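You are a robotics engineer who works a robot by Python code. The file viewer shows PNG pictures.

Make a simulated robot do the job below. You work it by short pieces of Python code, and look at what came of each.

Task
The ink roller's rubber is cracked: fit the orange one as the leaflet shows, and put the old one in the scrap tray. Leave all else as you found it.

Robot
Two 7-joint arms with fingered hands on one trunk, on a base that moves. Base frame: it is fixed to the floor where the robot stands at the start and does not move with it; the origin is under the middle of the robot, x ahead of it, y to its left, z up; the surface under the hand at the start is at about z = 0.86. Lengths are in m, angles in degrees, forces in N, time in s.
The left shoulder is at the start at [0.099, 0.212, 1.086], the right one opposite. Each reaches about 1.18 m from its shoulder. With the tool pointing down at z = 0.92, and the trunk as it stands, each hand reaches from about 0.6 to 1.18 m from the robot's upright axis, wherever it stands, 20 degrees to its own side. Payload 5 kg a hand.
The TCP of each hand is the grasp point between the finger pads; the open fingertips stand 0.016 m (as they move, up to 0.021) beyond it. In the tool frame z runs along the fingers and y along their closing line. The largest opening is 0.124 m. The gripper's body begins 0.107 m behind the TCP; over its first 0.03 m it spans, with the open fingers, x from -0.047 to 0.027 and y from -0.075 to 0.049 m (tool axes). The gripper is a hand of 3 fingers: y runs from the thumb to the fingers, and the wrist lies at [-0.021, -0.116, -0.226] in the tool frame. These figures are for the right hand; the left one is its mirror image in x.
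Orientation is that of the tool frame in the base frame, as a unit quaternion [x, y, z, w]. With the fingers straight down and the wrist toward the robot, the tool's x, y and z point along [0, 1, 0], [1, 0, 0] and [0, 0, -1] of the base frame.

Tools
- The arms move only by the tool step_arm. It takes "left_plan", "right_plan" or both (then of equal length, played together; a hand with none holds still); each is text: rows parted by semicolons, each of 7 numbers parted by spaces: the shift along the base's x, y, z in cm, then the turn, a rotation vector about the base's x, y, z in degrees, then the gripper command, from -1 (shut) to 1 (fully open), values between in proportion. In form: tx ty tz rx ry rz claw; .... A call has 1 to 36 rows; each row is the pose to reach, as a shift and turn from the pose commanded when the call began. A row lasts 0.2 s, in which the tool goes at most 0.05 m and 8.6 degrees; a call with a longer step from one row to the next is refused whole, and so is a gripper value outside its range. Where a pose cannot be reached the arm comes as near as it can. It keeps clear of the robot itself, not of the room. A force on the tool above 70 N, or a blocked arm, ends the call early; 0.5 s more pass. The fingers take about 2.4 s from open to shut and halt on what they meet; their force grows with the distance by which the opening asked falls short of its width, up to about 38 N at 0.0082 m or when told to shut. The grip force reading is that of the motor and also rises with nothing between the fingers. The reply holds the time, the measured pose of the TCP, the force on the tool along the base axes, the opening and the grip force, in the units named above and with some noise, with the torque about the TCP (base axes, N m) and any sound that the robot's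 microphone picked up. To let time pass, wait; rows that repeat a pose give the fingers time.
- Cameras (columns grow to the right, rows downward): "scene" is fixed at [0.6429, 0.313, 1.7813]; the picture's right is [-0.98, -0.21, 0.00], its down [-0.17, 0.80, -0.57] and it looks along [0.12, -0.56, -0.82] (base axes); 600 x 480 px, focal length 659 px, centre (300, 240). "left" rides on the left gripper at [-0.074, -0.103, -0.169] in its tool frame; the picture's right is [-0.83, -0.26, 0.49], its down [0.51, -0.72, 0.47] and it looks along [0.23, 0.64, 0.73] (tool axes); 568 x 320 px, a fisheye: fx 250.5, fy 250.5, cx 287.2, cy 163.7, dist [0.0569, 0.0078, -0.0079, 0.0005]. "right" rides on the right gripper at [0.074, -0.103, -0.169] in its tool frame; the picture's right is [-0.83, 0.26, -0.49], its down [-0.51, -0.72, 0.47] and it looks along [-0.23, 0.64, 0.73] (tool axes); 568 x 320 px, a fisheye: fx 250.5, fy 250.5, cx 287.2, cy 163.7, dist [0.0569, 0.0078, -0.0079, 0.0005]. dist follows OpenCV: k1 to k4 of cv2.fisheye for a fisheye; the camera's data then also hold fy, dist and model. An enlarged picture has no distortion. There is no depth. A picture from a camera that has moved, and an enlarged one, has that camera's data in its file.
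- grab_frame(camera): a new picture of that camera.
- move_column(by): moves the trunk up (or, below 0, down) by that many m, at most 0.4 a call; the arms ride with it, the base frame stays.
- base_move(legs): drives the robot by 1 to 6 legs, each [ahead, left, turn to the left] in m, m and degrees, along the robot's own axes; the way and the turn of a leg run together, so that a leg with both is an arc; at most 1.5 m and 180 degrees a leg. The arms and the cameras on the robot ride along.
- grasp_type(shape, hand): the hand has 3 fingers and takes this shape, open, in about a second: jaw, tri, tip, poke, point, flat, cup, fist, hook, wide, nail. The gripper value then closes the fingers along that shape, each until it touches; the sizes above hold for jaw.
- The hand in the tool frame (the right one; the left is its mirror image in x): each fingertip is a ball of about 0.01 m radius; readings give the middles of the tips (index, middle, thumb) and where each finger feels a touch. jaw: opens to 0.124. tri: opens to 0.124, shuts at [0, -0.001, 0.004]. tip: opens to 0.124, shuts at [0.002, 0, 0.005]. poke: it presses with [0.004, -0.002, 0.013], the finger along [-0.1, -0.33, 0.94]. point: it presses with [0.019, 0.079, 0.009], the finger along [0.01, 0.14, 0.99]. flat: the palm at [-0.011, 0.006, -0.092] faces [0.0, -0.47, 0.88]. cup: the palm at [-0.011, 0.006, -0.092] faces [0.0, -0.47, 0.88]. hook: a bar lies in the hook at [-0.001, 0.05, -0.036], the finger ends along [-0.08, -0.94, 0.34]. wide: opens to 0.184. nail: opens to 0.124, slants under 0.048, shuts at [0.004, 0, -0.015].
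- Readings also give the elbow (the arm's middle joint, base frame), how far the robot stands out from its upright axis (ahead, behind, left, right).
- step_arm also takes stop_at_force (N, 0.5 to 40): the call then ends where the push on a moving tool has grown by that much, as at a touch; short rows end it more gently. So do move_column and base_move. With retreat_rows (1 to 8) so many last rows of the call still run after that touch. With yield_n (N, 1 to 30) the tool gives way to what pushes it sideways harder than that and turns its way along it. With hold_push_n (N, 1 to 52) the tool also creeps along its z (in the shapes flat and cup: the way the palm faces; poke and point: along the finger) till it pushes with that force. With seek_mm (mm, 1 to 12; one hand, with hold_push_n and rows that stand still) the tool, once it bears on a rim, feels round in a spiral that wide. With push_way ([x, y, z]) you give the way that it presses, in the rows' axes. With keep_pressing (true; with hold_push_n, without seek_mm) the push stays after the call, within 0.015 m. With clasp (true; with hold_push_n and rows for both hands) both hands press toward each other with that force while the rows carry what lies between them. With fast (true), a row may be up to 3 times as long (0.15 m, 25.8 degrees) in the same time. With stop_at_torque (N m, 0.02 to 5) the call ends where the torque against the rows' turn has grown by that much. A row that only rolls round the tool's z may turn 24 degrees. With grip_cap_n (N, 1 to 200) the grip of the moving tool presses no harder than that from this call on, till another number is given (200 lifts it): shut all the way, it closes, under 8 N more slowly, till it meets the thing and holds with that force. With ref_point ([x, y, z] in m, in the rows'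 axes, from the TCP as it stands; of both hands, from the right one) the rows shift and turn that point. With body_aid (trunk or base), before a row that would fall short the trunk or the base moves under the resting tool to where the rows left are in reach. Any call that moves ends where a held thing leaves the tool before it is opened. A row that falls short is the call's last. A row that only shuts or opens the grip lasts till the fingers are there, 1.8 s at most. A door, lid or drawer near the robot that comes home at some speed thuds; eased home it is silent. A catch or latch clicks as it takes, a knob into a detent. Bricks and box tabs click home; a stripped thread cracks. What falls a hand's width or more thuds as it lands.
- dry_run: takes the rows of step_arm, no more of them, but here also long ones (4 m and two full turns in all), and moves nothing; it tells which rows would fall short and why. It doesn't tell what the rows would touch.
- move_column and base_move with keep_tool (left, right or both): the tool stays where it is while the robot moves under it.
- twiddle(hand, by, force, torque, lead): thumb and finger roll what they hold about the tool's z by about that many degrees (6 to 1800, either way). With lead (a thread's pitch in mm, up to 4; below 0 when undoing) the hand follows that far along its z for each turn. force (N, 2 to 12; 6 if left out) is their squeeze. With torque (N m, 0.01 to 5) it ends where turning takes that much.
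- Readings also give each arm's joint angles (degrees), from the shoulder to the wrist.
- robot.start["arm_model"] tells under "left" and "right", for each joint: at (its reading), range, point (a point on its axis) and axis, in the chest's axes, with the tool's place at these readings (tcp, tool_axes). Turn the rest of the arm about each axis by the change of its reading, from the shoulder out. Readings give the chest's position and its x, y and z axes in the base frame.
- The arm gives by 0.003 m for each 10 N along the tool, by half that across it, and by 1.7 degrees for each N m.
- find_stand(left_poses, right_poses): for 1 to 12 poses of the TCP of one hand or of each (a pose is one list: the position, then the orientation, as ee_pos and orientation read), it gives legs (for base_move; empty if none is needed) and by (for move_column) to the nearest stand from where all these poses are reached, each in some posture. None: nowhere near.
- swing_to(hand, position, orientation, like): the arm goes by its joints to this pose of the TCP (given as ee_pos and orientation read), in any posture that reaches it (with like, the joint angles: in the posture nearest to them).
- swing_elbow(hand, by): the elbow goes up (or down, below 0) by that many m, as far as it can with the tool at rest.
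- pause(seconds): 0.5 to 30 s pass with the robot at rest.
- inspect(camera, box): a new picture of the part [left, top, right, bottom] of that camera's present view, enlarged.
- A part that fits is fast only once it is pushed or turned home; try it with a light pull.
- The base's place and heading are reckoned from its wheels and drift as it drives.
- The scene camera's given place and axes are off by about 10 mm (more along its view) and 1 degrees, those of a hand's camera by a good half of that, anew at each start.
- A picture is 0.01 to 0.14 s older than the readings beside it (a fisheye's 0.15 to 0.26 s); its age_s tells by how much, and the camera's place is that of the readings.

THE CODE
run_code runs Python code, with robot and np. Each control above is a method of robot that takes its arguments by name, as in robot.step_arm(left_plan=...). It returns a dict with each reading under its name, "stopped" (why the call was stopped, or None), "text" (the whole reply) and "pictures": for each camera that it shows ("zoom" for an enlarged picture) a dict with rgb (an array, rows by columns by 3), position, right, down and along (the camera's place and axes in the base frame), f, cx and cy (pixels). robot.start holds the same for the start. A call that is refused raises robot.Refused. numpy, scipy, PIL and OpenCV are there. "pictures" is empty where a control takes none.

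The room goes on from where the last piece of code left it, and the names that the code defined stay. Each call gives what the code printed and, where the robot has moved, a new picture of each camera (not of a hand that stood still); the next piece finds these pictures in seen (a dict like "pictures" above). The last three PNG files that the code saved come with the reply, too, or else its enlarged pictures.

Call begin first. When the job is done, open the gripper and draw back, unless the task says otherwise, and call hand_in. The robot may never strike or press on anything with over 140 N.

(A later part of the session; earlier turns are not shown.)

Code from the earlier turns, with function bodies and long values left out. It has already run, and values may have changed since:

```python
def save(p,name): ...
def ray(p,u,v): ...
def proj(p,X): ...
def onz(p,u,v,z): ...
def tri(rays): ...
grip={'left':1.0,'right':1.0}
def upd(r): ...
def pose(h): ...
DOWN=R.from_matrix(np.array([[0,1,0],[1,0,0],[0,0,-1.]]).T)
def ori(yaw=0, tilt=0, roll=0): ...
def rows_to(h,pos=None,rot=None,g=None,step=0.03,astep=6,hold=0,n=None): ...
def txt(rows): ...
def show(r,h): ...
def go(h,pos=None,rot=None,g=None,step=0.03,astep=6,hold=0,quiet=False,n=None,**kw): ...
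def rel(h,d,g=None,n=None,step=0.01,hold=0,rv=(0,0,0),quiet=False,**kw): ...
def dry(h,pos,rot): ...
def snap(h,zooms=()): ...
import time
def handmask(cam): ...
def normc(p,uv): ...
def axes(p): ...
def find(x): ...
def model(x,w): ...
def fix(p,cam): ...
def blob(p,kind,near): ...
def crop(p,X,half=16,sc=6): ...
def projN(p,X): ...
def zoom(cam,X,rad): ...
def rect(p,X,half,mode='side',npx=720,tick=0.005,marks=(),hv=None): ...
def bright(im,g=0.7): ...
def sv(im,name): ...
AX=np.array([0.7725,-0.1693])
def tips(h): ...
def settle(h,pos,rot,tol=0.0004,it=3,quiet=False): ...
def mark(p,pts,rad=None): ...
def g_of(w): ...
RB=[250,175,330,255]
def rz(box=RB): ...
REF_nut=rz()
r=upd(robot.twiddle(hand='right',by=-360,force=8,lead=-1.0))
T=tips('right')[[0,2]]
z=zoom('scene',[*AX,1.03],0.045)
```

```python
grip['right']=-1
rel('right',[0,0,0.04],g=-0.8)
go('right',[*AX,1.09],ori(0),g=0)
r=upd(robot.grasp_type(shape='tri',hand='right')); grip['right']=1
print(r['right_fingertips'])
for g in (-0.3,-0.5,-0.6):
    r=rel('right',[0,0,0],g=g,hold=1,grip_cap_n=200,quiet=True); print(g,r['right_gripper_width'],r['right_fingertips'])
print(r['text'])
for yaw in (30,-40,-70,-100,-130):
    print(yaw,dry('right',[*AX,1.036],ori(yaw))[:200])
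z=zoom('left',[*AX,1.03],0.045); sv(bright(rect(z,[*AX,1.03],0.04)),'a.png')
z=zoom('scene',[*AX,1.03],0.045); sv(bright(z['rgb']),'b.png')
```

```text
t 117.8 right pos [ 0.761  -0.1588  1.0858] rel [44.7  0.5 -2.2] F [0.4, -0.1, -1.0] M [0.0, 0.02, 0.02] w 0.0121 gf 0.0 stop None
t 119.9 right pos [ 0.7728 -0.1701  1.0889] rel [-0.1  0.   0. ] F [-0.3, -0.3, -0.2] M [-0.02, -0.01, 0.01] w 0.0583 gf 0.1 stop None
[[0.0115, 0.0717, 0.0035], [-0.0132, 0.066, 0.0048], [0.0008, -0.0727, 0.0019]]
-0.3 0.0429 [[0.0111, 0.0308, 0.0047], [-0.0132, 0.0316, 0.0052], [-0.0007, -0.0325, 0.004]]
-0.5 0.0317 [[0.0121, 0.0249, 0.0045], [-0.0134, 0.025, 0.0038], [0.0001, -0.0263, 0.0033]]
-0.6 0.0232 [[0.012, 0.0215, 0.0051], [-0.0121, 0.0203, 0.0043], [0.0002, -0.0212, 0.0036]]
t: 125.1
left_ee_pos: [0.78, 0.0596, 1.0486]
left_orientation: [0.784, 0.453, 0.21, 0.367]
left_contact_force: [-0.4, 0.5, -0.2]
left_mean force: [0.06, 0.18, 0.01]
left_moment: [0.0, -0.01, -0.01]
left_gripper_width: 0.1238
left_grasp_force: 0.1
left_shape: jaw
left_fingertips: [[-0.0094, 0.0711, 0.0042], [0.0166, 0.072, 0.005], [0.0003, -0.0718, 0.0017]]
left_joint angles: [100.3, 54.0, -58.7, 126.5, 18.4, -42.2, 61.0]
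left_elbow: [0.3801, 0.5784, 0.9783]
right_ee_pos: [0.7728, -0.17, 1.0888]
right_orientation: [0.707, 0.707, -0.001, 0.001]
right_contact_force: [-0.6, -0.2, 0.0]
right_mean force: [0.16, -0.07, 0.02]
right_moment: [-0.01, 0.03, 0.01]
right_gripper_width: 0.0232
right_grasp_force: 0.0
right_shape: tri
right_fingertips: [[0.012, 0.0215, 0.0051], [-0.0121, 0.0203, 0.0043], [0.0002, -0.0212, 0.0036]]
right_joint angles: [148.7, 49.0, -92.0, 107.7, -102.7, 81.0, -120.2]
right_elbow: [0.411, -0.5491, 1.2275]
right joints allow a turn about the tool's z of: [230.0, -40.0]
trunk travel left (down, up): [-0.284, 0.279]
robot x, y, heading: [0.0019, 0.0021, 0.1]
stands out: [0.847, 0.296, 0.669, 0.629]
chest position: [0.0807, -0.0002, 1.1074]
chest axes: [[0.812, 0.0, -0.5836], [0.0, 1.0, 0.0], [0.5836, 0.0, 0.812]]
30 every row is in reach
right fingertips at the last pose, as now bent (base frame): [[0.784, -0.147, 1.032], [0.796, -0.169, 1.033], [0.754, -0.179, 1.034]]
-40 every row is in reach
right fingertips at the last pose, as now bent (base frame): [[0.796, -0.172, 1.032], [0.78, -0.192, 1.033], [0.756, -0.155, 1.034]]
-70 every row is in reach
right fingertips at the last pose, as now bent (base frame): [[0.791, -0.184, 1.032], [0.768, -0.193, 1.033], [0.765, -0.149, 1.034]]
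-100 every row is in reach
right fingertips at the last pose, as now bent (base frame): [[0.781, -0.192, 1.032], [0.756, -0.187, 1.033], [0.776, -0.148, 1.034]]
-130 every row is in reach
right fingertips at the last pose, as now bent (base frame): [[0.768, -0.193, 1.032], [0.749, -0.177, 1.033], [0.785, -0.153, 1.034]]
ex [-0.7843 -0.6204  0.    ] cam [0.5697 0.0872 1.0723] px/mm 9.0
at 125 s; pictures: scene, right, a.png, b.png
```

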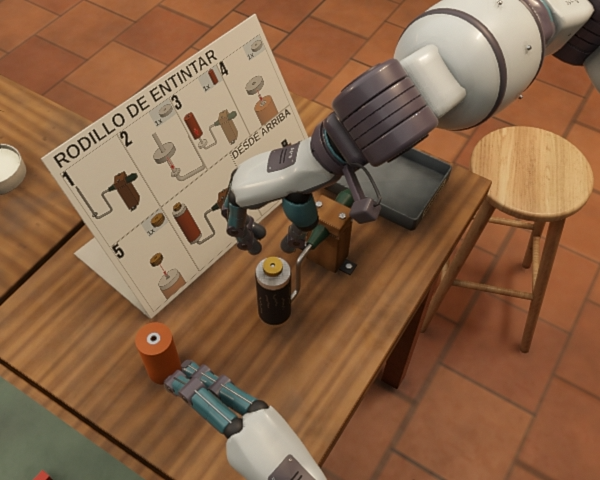

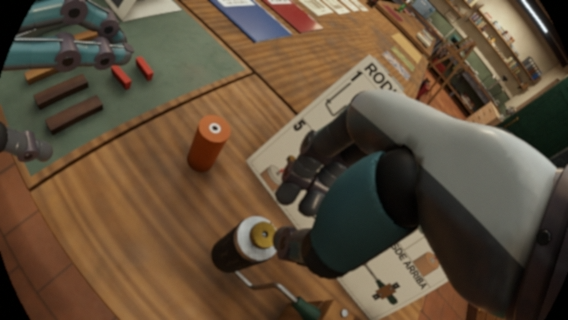

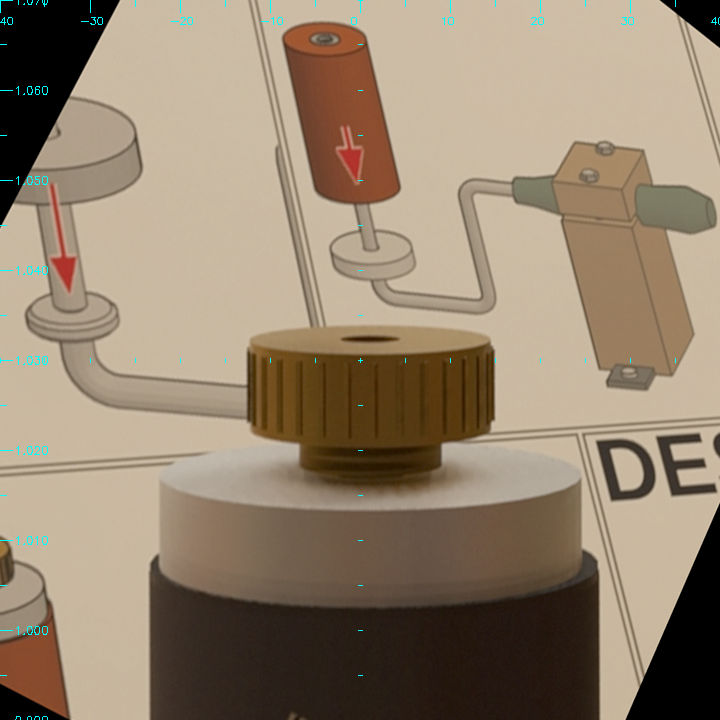

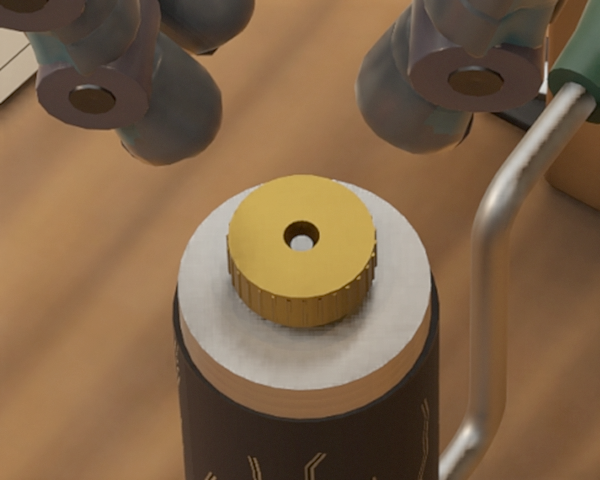

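```python
AX=np.array([0.7725,-0.1693])
OFF=np.array([0.0,0.0015,0])   # nut axis in the tool frame, tri grip
def at(yaw,z,off=None,xy=None):
    q=ori(yaw); o=OFF if off is None else np.array(off)
    xy=AX if xy is None else xy
    return np.array([*xy,z])-q.apply(o),q
p,q=at(-40,1.06); go('right',p,q,g=-0.38)
settle('right',p,q,tol=0.0007)
p,q=at(-40,1.0352); go('right',p,q,step=0.005,stop_at_force=3)
upd(robot.pause(seconds=0.5)); show({},'right'); print(p)
r=rel('right',[0,0,0],g=-1,hold=3,grip_cap_n=10); print(r['right_fingertips'],r.get('right_touch'),r.get('right_mean force'))
def look(zc=1.03,half=0.04):
    z=zoom('left',[*AX,zc],half*1.15); sv(bright(rect(z,[*AX,zc],half)),'a.png')
    z=zoom('scene',[*AX,zc],half*1.15); sv(bright(z['rgb']),'b.png')
    sv(bright(rz()['rgb']),'c.png')
look()
```

```text
t 126.9 right pos [ 0.7709 -0.1679  1.0608] rel [-40.2   0.1   0.6] F [1.0, -0.3, -0.2] M [0.02, 0.02, -0.02] w 0.0377 gf 0.0 stop None
t 130.6 right pos [ 0.772  -0.1689  1.0595] rel [-39.9   0.1   0.4] F [-1.1, 0.8, 0.2] M [-0.02, 0.02, 0.03] w 0.0377 gf 0.1 stop None
t 132.0 right pos [ 0.7719 -0.1686  1.0345] rel [-40.    0.2   0.1] F [0.1, -0.5, 0.0] M [0.01, -0.02, 0.04] w 0.0377 gf 0.0 stop None
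t 132.5 right pos [ 0.7718 -0.1687  1.0348] rel [-40.    0.2   0.1] F [0.8, -0.3, -0.3] M [-0.02, 0.0, -0.01] w 0.0377 gf 0.0 stop None
[ 0.7714 -0.1683  1.0352]
t 134.8 right pos [ 0.7732 -0.1691  1.0355] rel [-40.2   0.3   0.1] F [-0.3, -0.7, 1.0] M [-0.02, -0.05, -0.01] w 0.0178 gf 6.9 stop None
[[0.0121, 0.0155, 0.005], [-0.0122, 0.0168, 0.0039], [0.0004, -0.0207, 0.0032]] [[0.008, 0.0134, 0.0083], [-0.006, 0.01, 0.0038], [-0.001, -0.0127, 0.0035]] [-0.26, -0.5, 0.68]
ex [-0.7839 -0.6208  0.    ] cam [0.5696 0.087  1.0724] px/mm 9.0
at 135 s; pictures: scene, right, a.png, b.png, c.png
```

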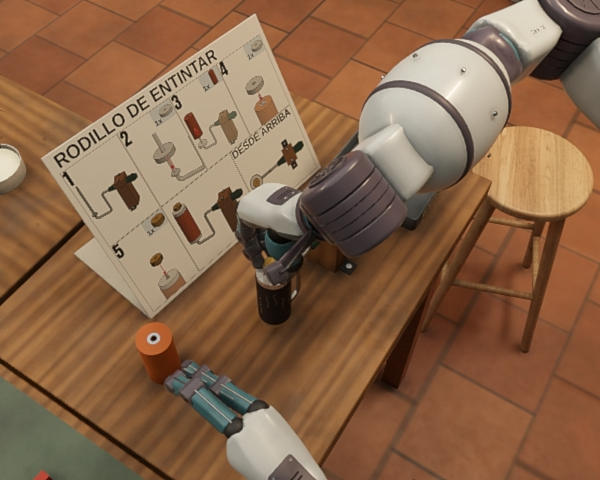

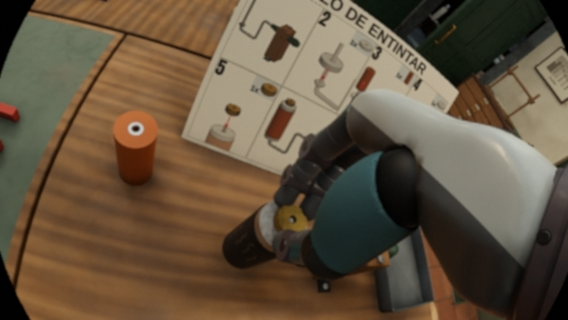

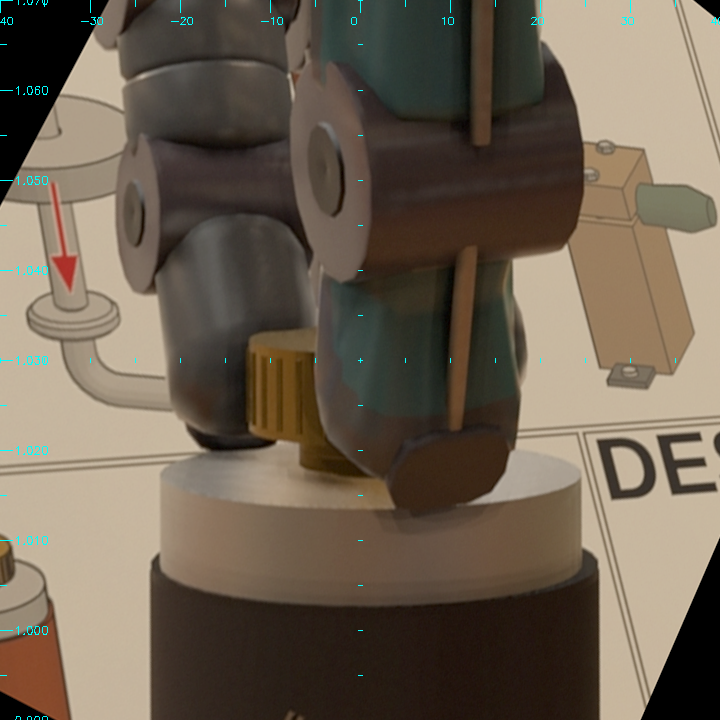

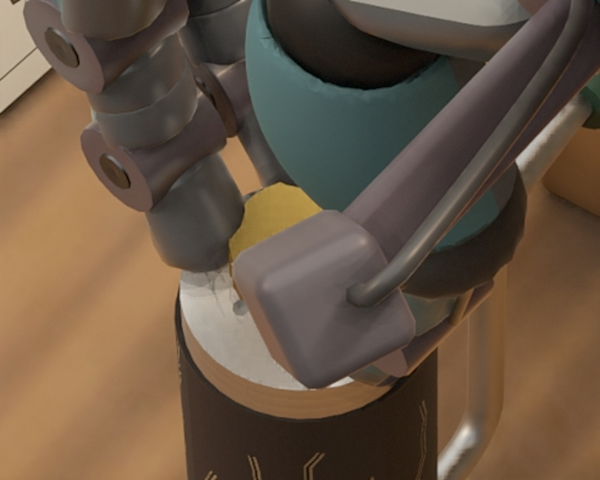

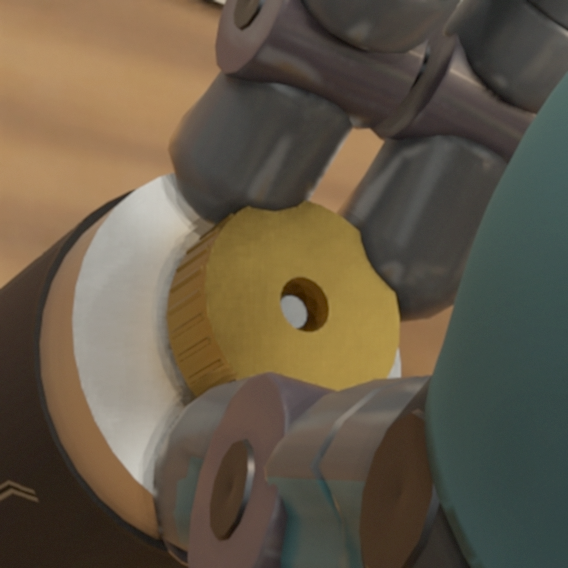

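```python
OFF=np.zeros(3)
r=rel('right',[0,0,0],g=-1,hold=3,grip_cap_n=30); print(r['right_fingertips'],r.get('right_touch'),r.get('right_mean force'))
z0=rz()
for i in range(4):
    r=rel('right',[0,0,0.00003],rv=(0,0,10),n=4,stop_at_torque=0.8)
    print([l for l in r['text'].split('\n') if 'sound' in l or 'touch' in l or 'heard' in l])
    if r['stopped']: break
look()
sv(np.hstack([bright(z0['rgb']),bright(rz()['rgb'])]),'c.png')
```

```text
t 136.0 right pos [ 0.773  -0.1688  1.0355] rel [-40.2   0.2   0.1] F [-1.3, -0.7, -0.1] M [-0.05, -0.02, -0.06] w 0.0146 gf 30.1 stop None
[[0.0133, 0.0147, 0.0046], [-0.0133, 0.0156, 0.0042], [0.0006, -0.0192, 0.0035]] [[0.0081, 0.0098, 0.0056], [-0.0071, 0.0101, 0.0035], [-0.0012, -0.012, 0.0029]] [-1.05, -0.43, 0.52]
t 137.3 right pos [ 0.7714 -0.1692  1.0355] rel [-30.5  -0.   -0.2] F [-2.4, -3.2, 3.1] M [-0.01, -0.02, -0.25] w 0.0133 gf 29.8 stop None
['right_touch: [[0.0088, 0.0096, 0.0053], [-0.0065, 0.0103, 0.0043], [0.0008, -0.013, 0.0024]]']
t 138.6 right pos [ 0.772  -0.1692  1.0357] rel [-20.1   0.2  -0. ] F [-2.3, 0.1, 2.7] M [-0.06, 0.0, -0.17] w 0.0133 gf 29.9 stop None
['right_touch: [[0.0093, 0.01, 0.0048], [-0.0079, 0.0097, 0.0046], [0.0001, -0.012, 0.0032]]']
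t 139.9 right pos [ 0.7724 -0.1682  1.036 ] rel [-10.1   0.    0. ] F [-1.2, 2.2, 0.3] M [-0.06, -0.05, 0.03] w 0.0132 gf 21.1 stop None
['right_touch: [[0.0083, 0.0107, 0.0047], [-0.0081, 0.0106, 0.0055], [-0.0032, -0.0128, 0.0034]]']
t 141.2 right pos [ 0.7724 -0.1693  1.0368] rel [ 0.2 -0.   0.2] F [0.5, -0.3, 0.5] M [0.0, -0.03, -0.02] w 0.0145 gf 20.4 stop None
['right_touch: [[0.008, 0.0092, 0.0045], [-0.0061, 0.0102, 0.005], [-0.0009, -0.0116, 0.0032]]']
ex [-0.7845 -0.6202  0.    ] cam [0.5698 0.0872 1.0723] px/mm 9.0
at 141 s; pictures: scene, right, a.png, b.png, c.png
```

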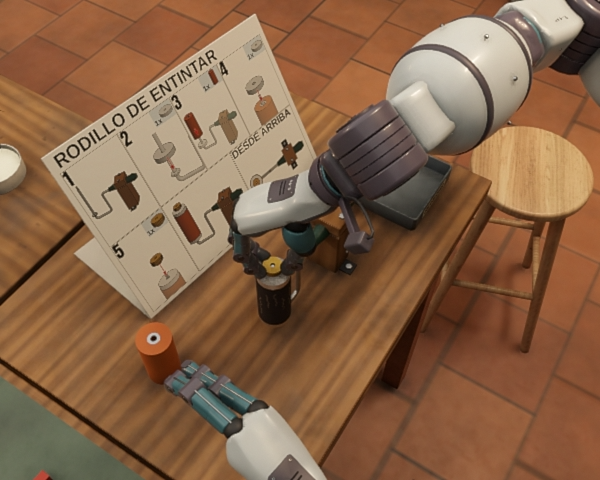

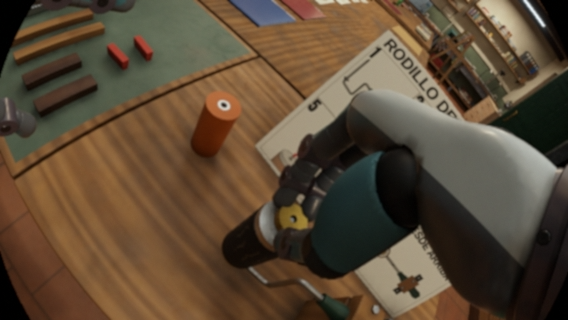

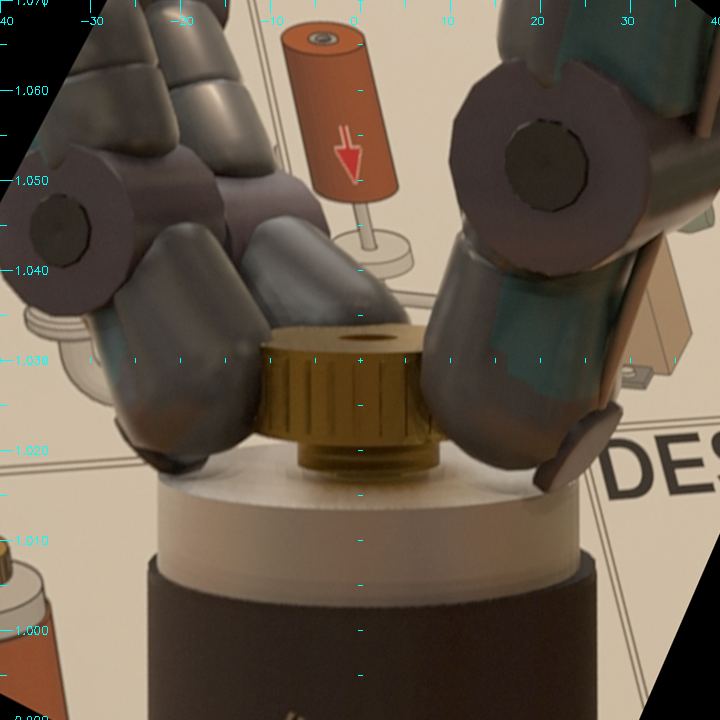

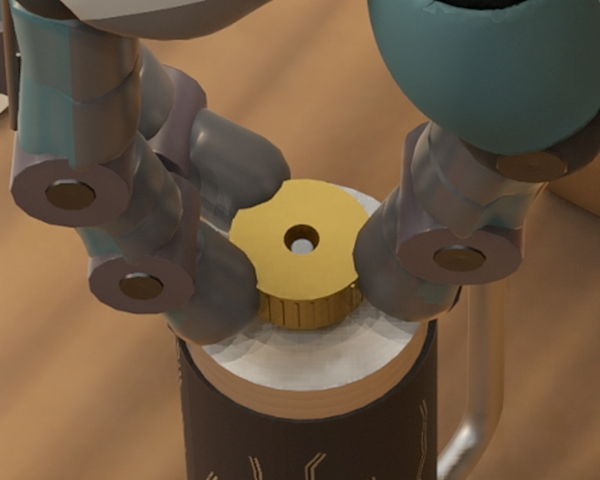

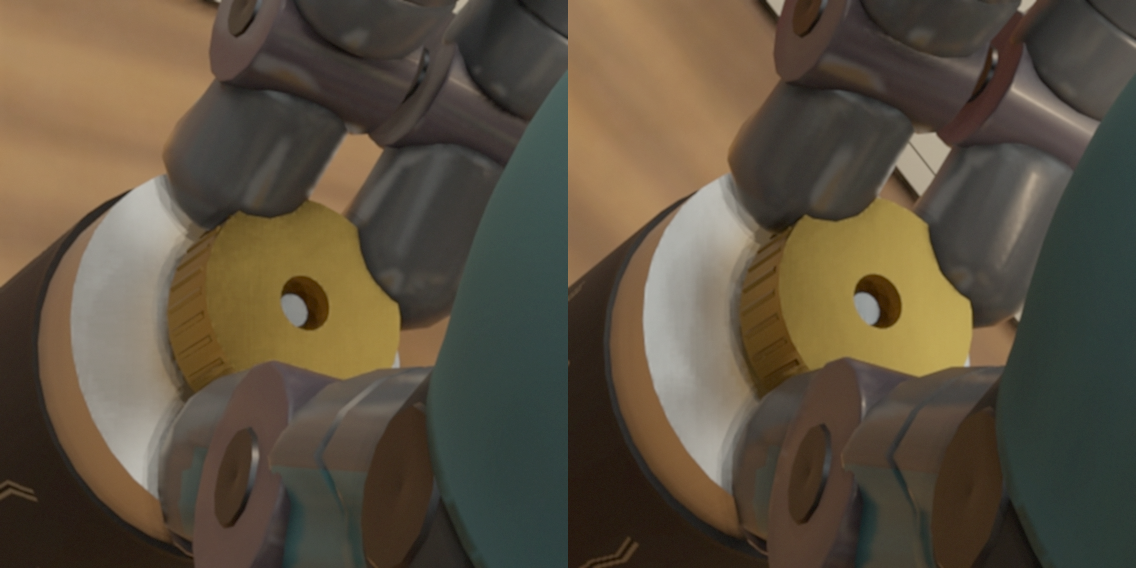

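```python
turned=40
def sounds(r):
    return [l for l in r['text'].split('\n') if any(w in l.lower() for w in('sound','heard','click','thud','crack'))]
def yawnow(h='right'): return (pose(h)[1]*DOWN.inv()).as_euler('ZYX',degrees=True)[0]
def stroke(z,y0=-65,y1=25,pitch=0.001,cap=12,tq=0.4,verbose=True):
    global turned
    rel('right',[0,0,0],g=-0.45,quiet=True)
    p,q=at(y0,z); go('right',p,q,astep=8,hold=2,quiet=True)
    e=np.linalg.norm(pose('right')[0]-p)
    if e>0.0012: go('right',p,q,n=2,hold=2,quiet=True)
    r1=rel('right',[0,0,0],g=-1,hold=2,grip_cap_n=cap,quiet=True)
    pa=pose('right')[0]; ya=yawnow()
    p,q=at(y1,z+pitch*(y1-y0)/360)
    r=go('right',p,q,astep=6,hold=2,quiet=True,stop_at_torque=tq)
    turned+=yawnow()-ya
    if verbose: print('turned %.0f'%turned,'start',pa,r1.get('right_mean force'),'end',pose('right')[0],'F',r.get('right_mean force'),'M',r['right_moment'][2],'w',r['right_gripper_width'],'gf',r['right_grasp_force'],r['stopped'],sounds(r))
    return r
zz=1.0362
for i in range(4):
    r=stroke(zz); zz+=0.00025
    if r['stopped']: break
look()
```

```text
turned 130 start [ 0.7724 -0.1689  1.0361] [-0.03, -0.3, 0.3] end [ 0.7725 -0.169   1.0365] F [2.5, 0.18, -1.88] M -0.05 w 0.0176 gf 12.1 None []
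turned 220 start [ 0.7699 -0.1688  1.0349] [0.19, -0.59, 0.32] end [ 0.7738 -0.1702  1.0372] F [0.11, -2.14, -1.31] M -0.04 w 0.0163 gf 12.0 None []
turned 310 start [ 0.7722 -0.1689  1.037 ] [0.32, -0.43, 0.26] end [ 0.7726 -0.1687  1.0372] F [-0.22, -0.4, 0.07] M -0.02 w 0.0171 gf 8.2 None []
turned 400 start [ 0.7725 -0.17    1.037 ] [0.35, -0.59, 0.16] end [ 0.7736 -0.1687  1.0377] F [2.46, 1.53, 0.19] M -0.04 w 0.0164 gf 12.3 None []
ex [-0.7849 -0.6196  0.    ] cam [0.57   0.0873 1.0721] px/mm 9.0
at 182 s; pictures: scene, right, a.png, b.png, c.png
```

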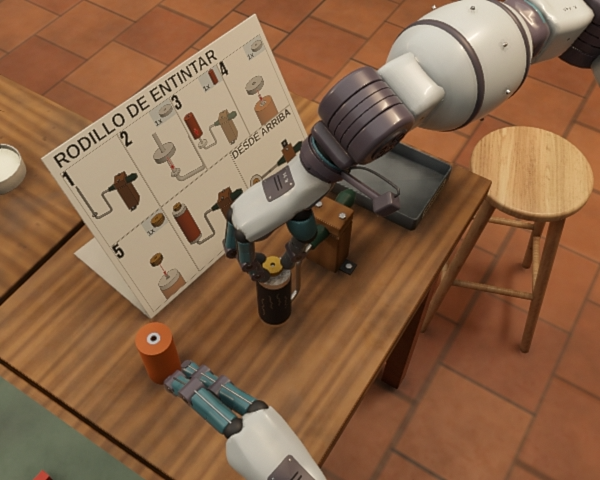

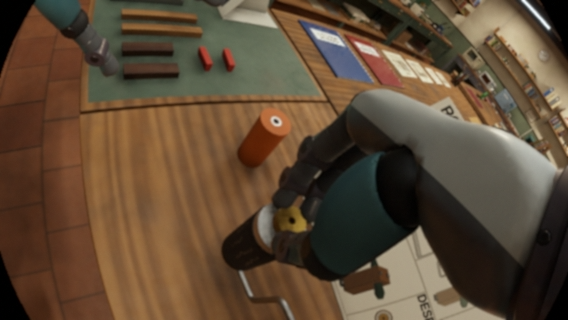

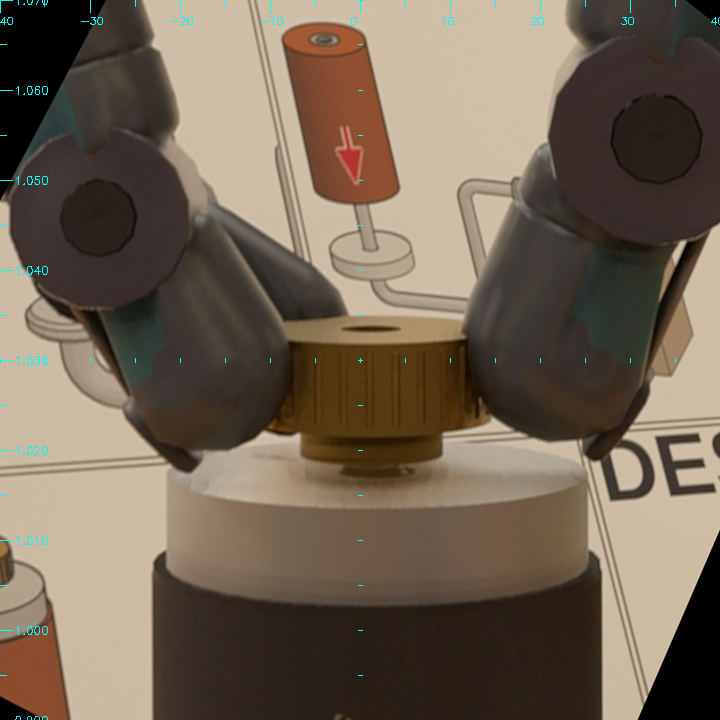

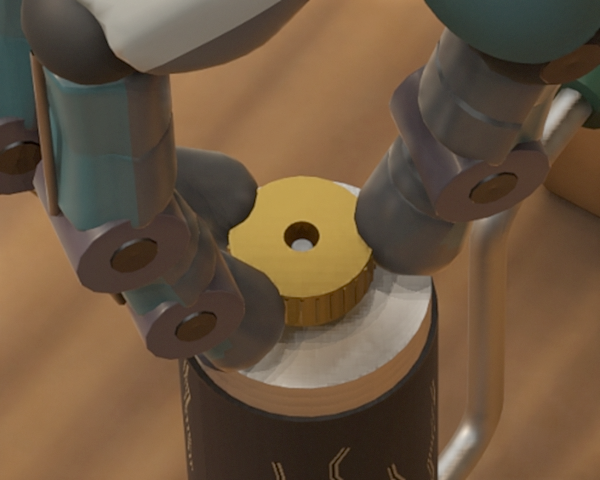

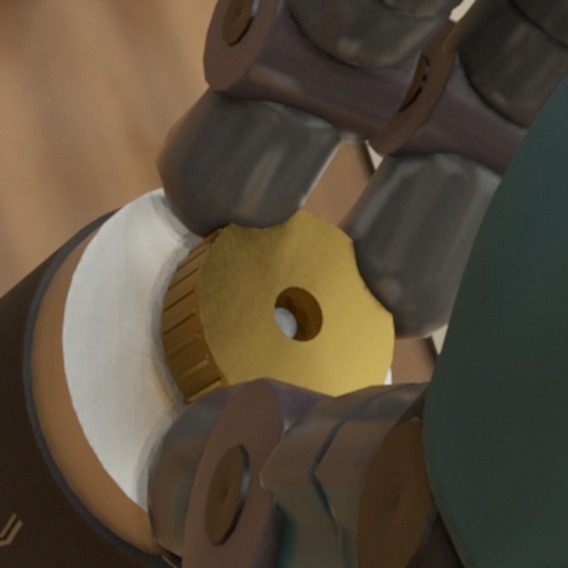

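```python
def pulltest():
    r=rel('right',[0,0,0.002],hold=3,quiet=True); f=r['right_mean force'][2]
    if f>-1.5:
        r=rel('right',[0,0,0.002],hold=3,quiet=True); f2=r['right_mean force'][2]
        print('  pull',f,f2,pose('right')[0])
        if f2>-1.5: return True
        rel('right',[0,0,-0.004],quiet=True)
    else:
        print('  pull',f)
        rel('right',[0,0,-0.002],quiet=True)
    return False
free=False
t0=time.time()
for i in range(8):
    zz=1.0358+turned/360*0.001
    r=stroke(zz,y0=-75)
    if r['stopped']: break
    free=pulltest()
    if free: break
print(free,time.time()-t0)
look()
```

```text
turned 500 start [ 0.7745 -0.17    1.0356] [0.16, -0.43, -0.06] end [ 0.7734 -0.1675  1.0376] F [2.03, 4.26, -1.93] M -0.02 w 0.0173 gf 11.6 None []
  pull -4.0
turned 600 start [ 0.7728 -0.1692  1.0367] [0.2, -0.1, 0.14] end [ 0.7726 -0.1686  1.0371] F [2.67, -1.12, -0.04] M 0.02 w 0.0143 gf 12.6 None []
  pull -2.23
turned 700 start [ 0.7721 -0.1692  1.0377] [0.03, -0.25, 0.22] end [ 0.7734 -0.1671  1.0372] F [-0.58, 2.61, 0.21] M -0.04 w 0.0141 gf 12.1 None []
  pull -2.52
turned 800 start [ 0.7717 -0.1684  1.0384] [0.24, -0.81, 0.34] end [ 0.7736 -0.1691  1.0379] F [1.64, -1.62, 0.7] M 0.0 w 0.0164 gf 12.0 None []
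  pull -2.15
turned 900 start [ 0.7717 -0.1692  1.038 ] [0.44, -0.93, 0.7] end [ 0.7729 -0.1689  1.0386] F [3.7, 1.15, 0.16] M -0.05 w 0.0156 gf 11.7 None []
  pull -3.58
turned 1001 start [ 0.7705 -0.1691  1.0374] [0.17, 0.11, 0.23] end [ 0.774  -0.1698  1.0393] F [-2.81, -1.09, -0.07] M -0.04 w 0.0149 gf 12.5 None []
  pull -3.46
turned 1101 start [ 0.773  -0.1685  1.0364] [-0.07, 0.45, 0.22] end [ 0.7719 -0.1685  1.0384] F [-1.67, 5.36, 0.1] M -0.02 w 0.0153 gf 12.1 None []
  pull -1.95
turned 1202 start [ 0.7733 -0.1682  1.0378] [0.99, -0.72, 0.27] end [ 0.7729 -0.1668  1.0388] F [-1.61, 2.98, -2.47] M 0.01 w 0.0154 gf 12.1 None []
  pull -3.19
False 94.59165787696838
ex [-0.7849 -0.6196  0.    ] cam [0.57   0.0873 1.0722] px/mm 9.0
at 281 s; pictures: scene, a.png, b.png, c.png
```

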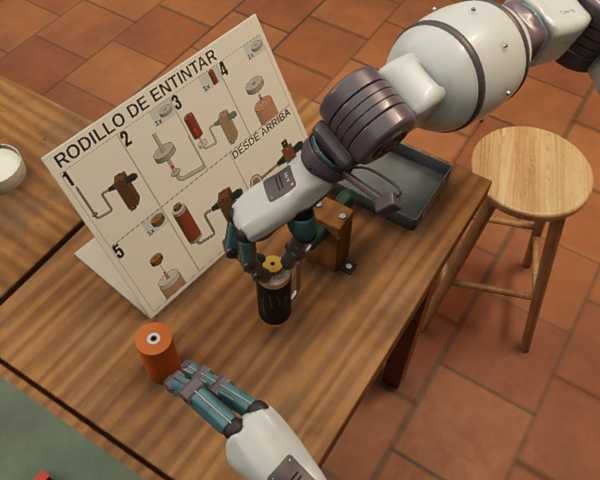

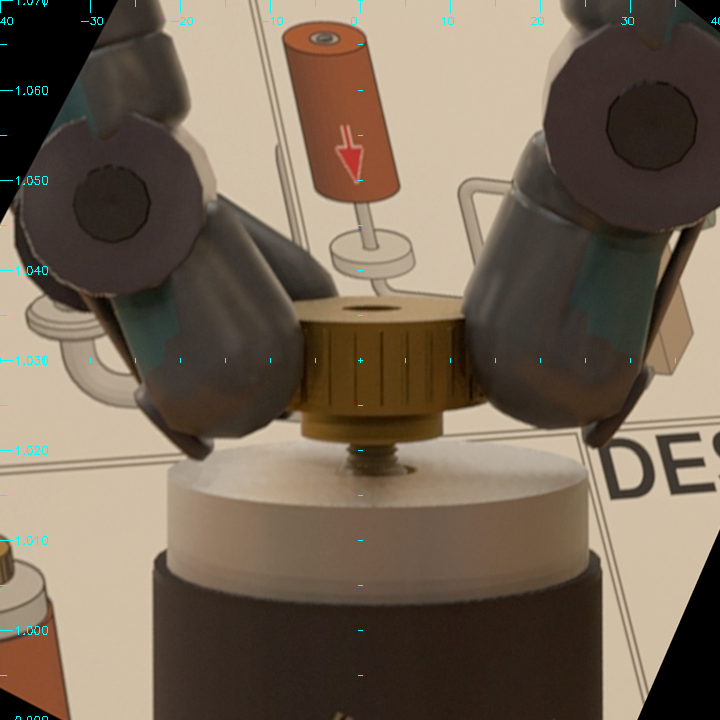

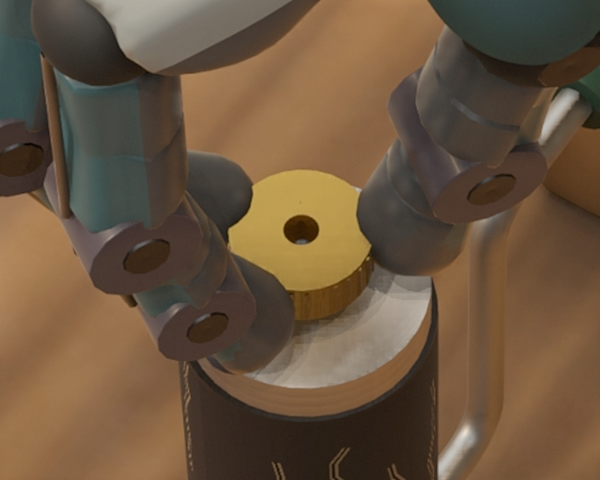

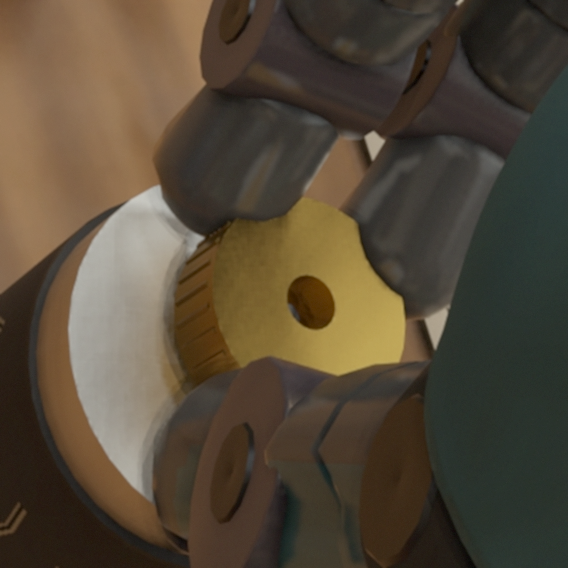

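```python
for i in range(10):
    zz=1.0358+turned/360*0.001
    r=stroke(zz,y0=-75)
    if r['stopped']: break
    free=pulltest()
    if free: break
print(free)
look()
```

```text
turned 1302 start [ 0.7743 -0.1702  1.038 ] [0.43, 0.21, 0.21] end [ 0.7717 -0.1684  1.0402] F [2.73, 1.58, 0.04] M -0.05 w 0.0162 gf 11.5 None []
  pull -1.75
turned 1401 start [ 0.7716 -0.1697  1.0397] [0.37, -1.04, 0.15] end [ 0.7736 -0.1706  1.0395] F [4.63, -1.69, 1.86] M -0.02 w 0.0177 gf 11.3 None []
  pull -0.66 -3.63 [ 0.7742 -0.1697  1.0403]
turned 1502 start [ 0.7732 -0.1688  1.0382] [0.21, -0.45, 0.15] end [ 0.7733 -0.1677  1.0399] F [2.29, 2.76, 0.1] M 0.0 w 0.0164 gf 12.5 None []
  pull -0.7 -0.71 [ 0.7727 -0.1683  1.0424]
True
ex [-0.7846 -0.62    0.    ] cam [0.5699 0.0872 1.0722] px/mm 9.0
at 322 s; pictures: scene, right, a.png, b.png, c.png
```

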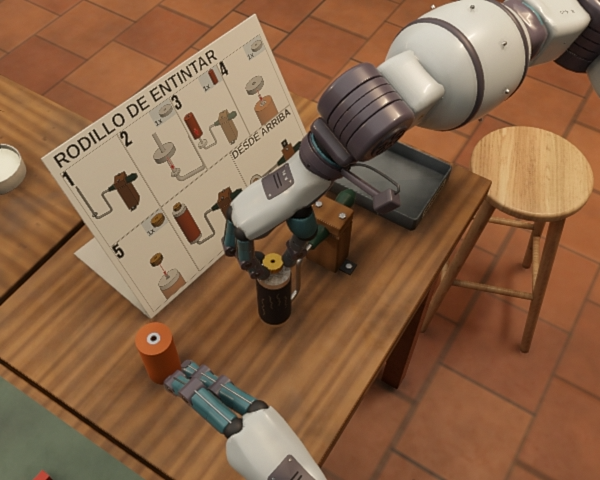

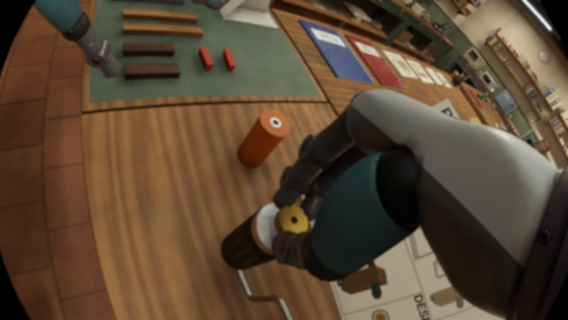

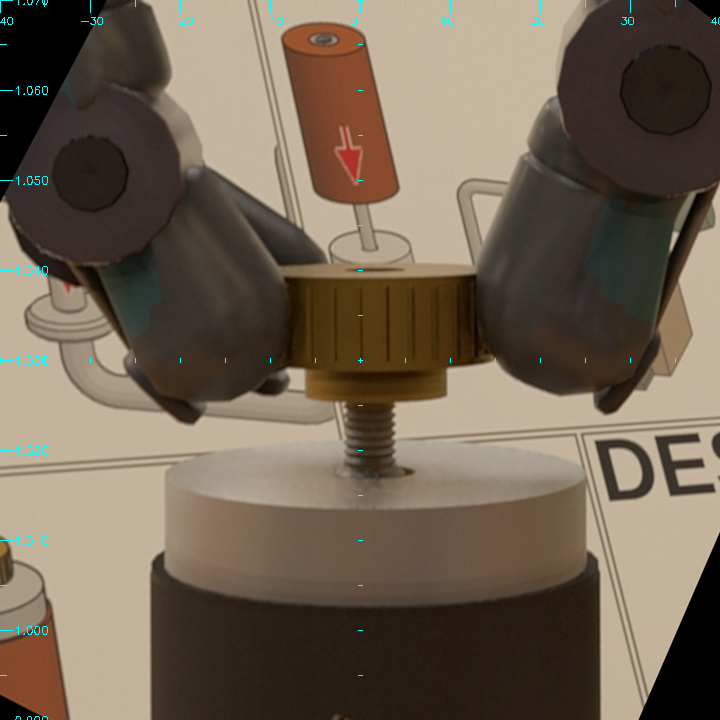

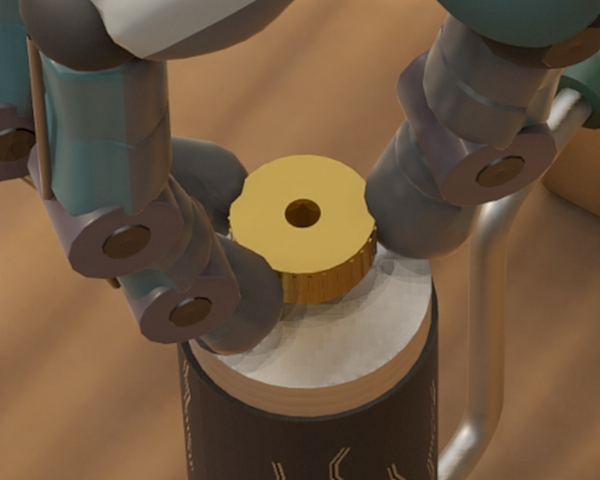

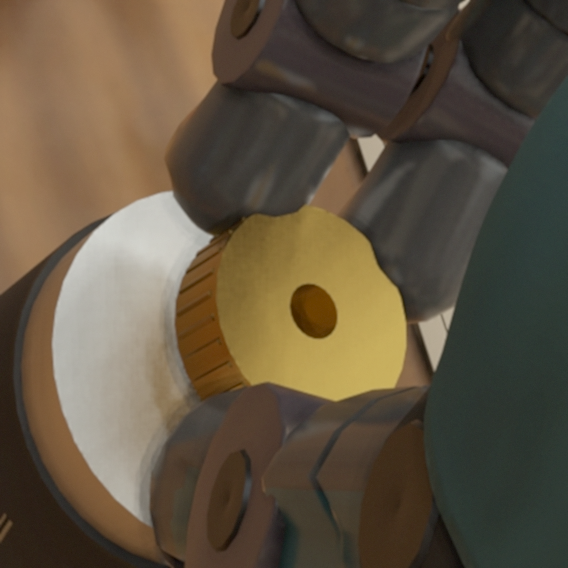

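```python
NUT_OFF_POSE=pose('right'); REF_nut2=rz()
rel('right',[0,0,0.012],step=0.002,stop_at_force=4)
z=zoom('left',[*AX,1.03],0.03); sv(bright(rect(z,[*AX,1.03],0.025)),'a.png')
rel('right',[0,0,0.05],step=0.01)
z=zoom('scene',[*AX,1.025],0.03); sv(bright(z['rgb']),'b.png')
sv(bright(rz([220,175,340,295])['rgb']),'c.png')
LEFT_OBS=pose('left')
print(dry('left',[0.74,0.26,1.10],ori(-30,50)))
go('left',[0.74,0.26,1.10],ori(-30,50))
```

```text
t 324.1 right pos [ 0.7708 -0.169   1.0567] rel [25.2  0.3  0.1] F [-0.4, 0.6, -1.2] M [-0.01, -0.05, -0.01] w 0.0166 gf 8.7 stop None
ex [-0.7843 -0.6204  0.    ] cam [0.5697 0.0872 1.0723] px/mm 14.4
t 325.5 right pos [ 0.774  -0.1682  1.1068] rel [25.2  0.3  0.1] F [-0.3, 0.2, -1.2] M [-0.02, 0.0, 0.0] w 0.0166 gf 8.5 stop None
every row is in reach
left fingertips at the last pose, as now bent (base frame): [[0.778, 0.228, 1.153], [0.792, 0.249, 1.153], [0.702, 0.283, 1.044]]
t 327.7 left pos [0.7401 0.2606 1.1003] rel [-29.7 -50.1  -0.1] F [0.3, -0.5, -0.7] M [0.03, 0.02, 0.01] w 0.1239 gf 0.1 stop None
at 328 s; pictures: scene, right, left, a.png, b.png, c.png
```

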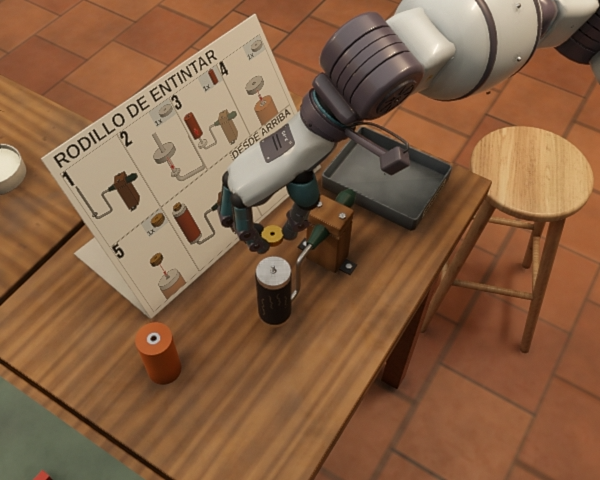

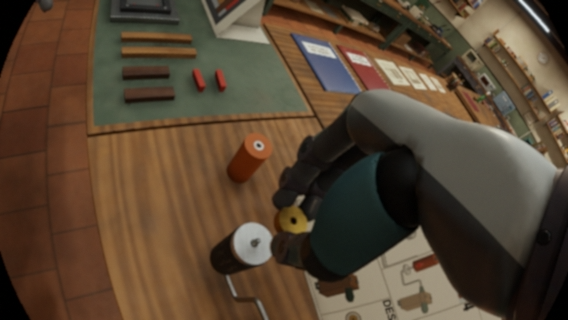

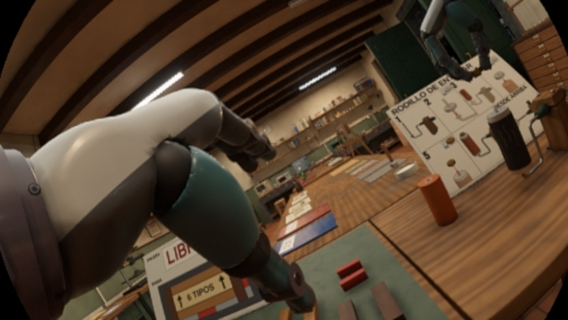

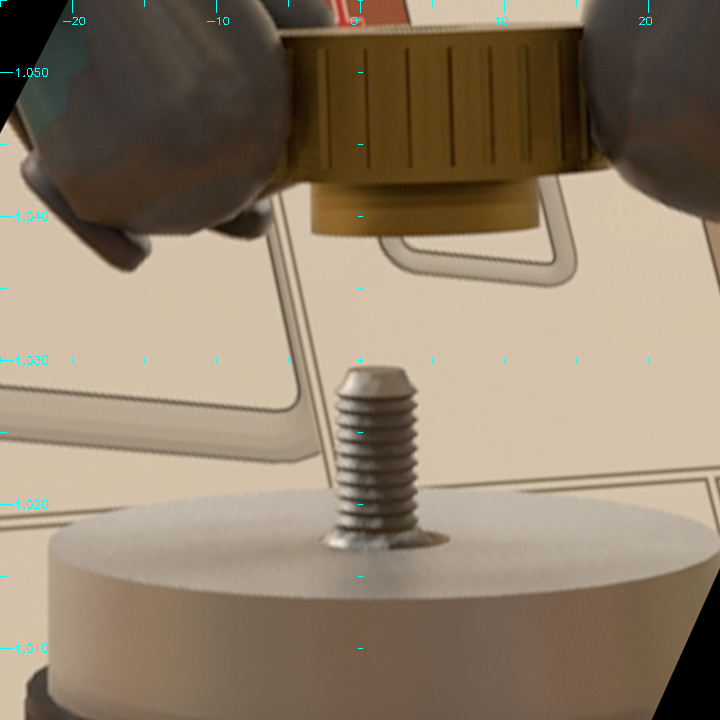

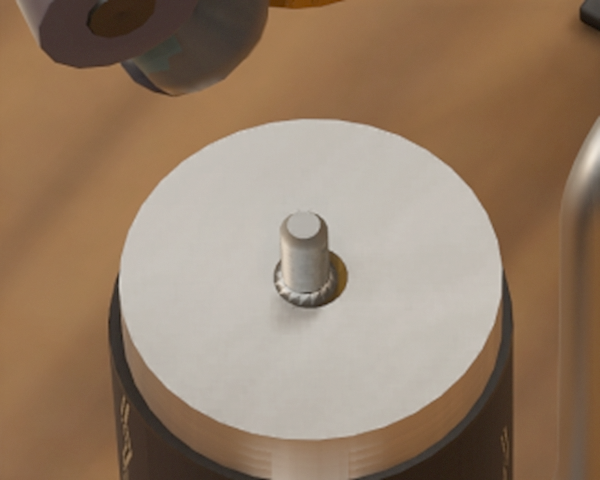

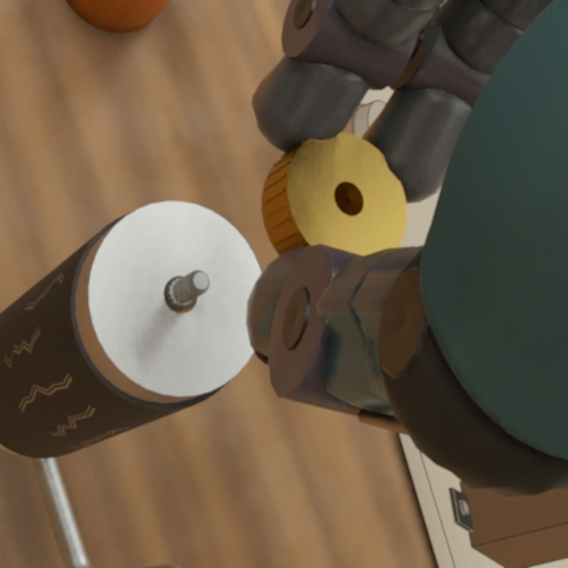

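```python
NUTXY=np.array([0.745,-0.045])
print(dry('right',[*NUTXY,0.88],ori(0)))
go('right',[*NUTXY,1.10],ori(0))
go('right',[*NUTXY,0.90],ori(0),step=0.025)
r=rel('right',[0,0,-0.026],step=0.002,stop_at_force=2); print(r.get('right_touch'),sounds(r))
P=pose('right')[0]
z=zoom('left',[*NUTXY,0.875],0.04); sv(bright(rect(z,[*NUTXY,0.875],0.04)),'a.png')
z=zoom('scene',[*NUTXY,0.875],0.05); sv(bright(z['rgb']),'b.png')
sv(bright(rz()['rgb']),'c.png')
```

```text
every row is in reach
right fingertips at the last pose, as now bent (base frame): [[0.757, -0.032, 0.875], [0.759, -0.057, 0.875], [0.72, -0.044, 0.877]]
t 329.3 right pos [ 0.745  -0.0456  1.1008] rel [-0.2  0.   0. ] F [1.0, 0.2, -0.6] M [0.03, 0.0, 0.02] w 0.0166 gf 8.5 stop None
t 331.5 right pos [ 0.7432 -0.0438  0.8982] rel [ 0.4 -0.2 -0.2] F [0.5, 0.0, 0.5] M [0.01, 0.0, 0.01] w 0.0173 gf 9.0 stop None
t 334.7 right pos [ 0.7444 -0.0431  0.8767] rel [ 0.4 -0.2 -0.2] F [0.0, -0.2, -0.2] M [0.04, -0.01, 0.0] w 0.0173 gf 8.5 stop stopped in row 13 (right hand): the force on the tool changed by as much as was asked; the commanded pose now lies on the row's line, as far along as the tool got
[[0.0084, 0.0072, 0.0043], [-0.009, 0.0093, 0.0046], [-0.0019, -0.0158, 0.0042]] []
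ex [-0.8437 -0.5368  0.    ] cam [0.5334 0.2876 1.1228] px/mm 9.0
at 335 s; pictures: scene, right, a.png, b.png, c.png
```

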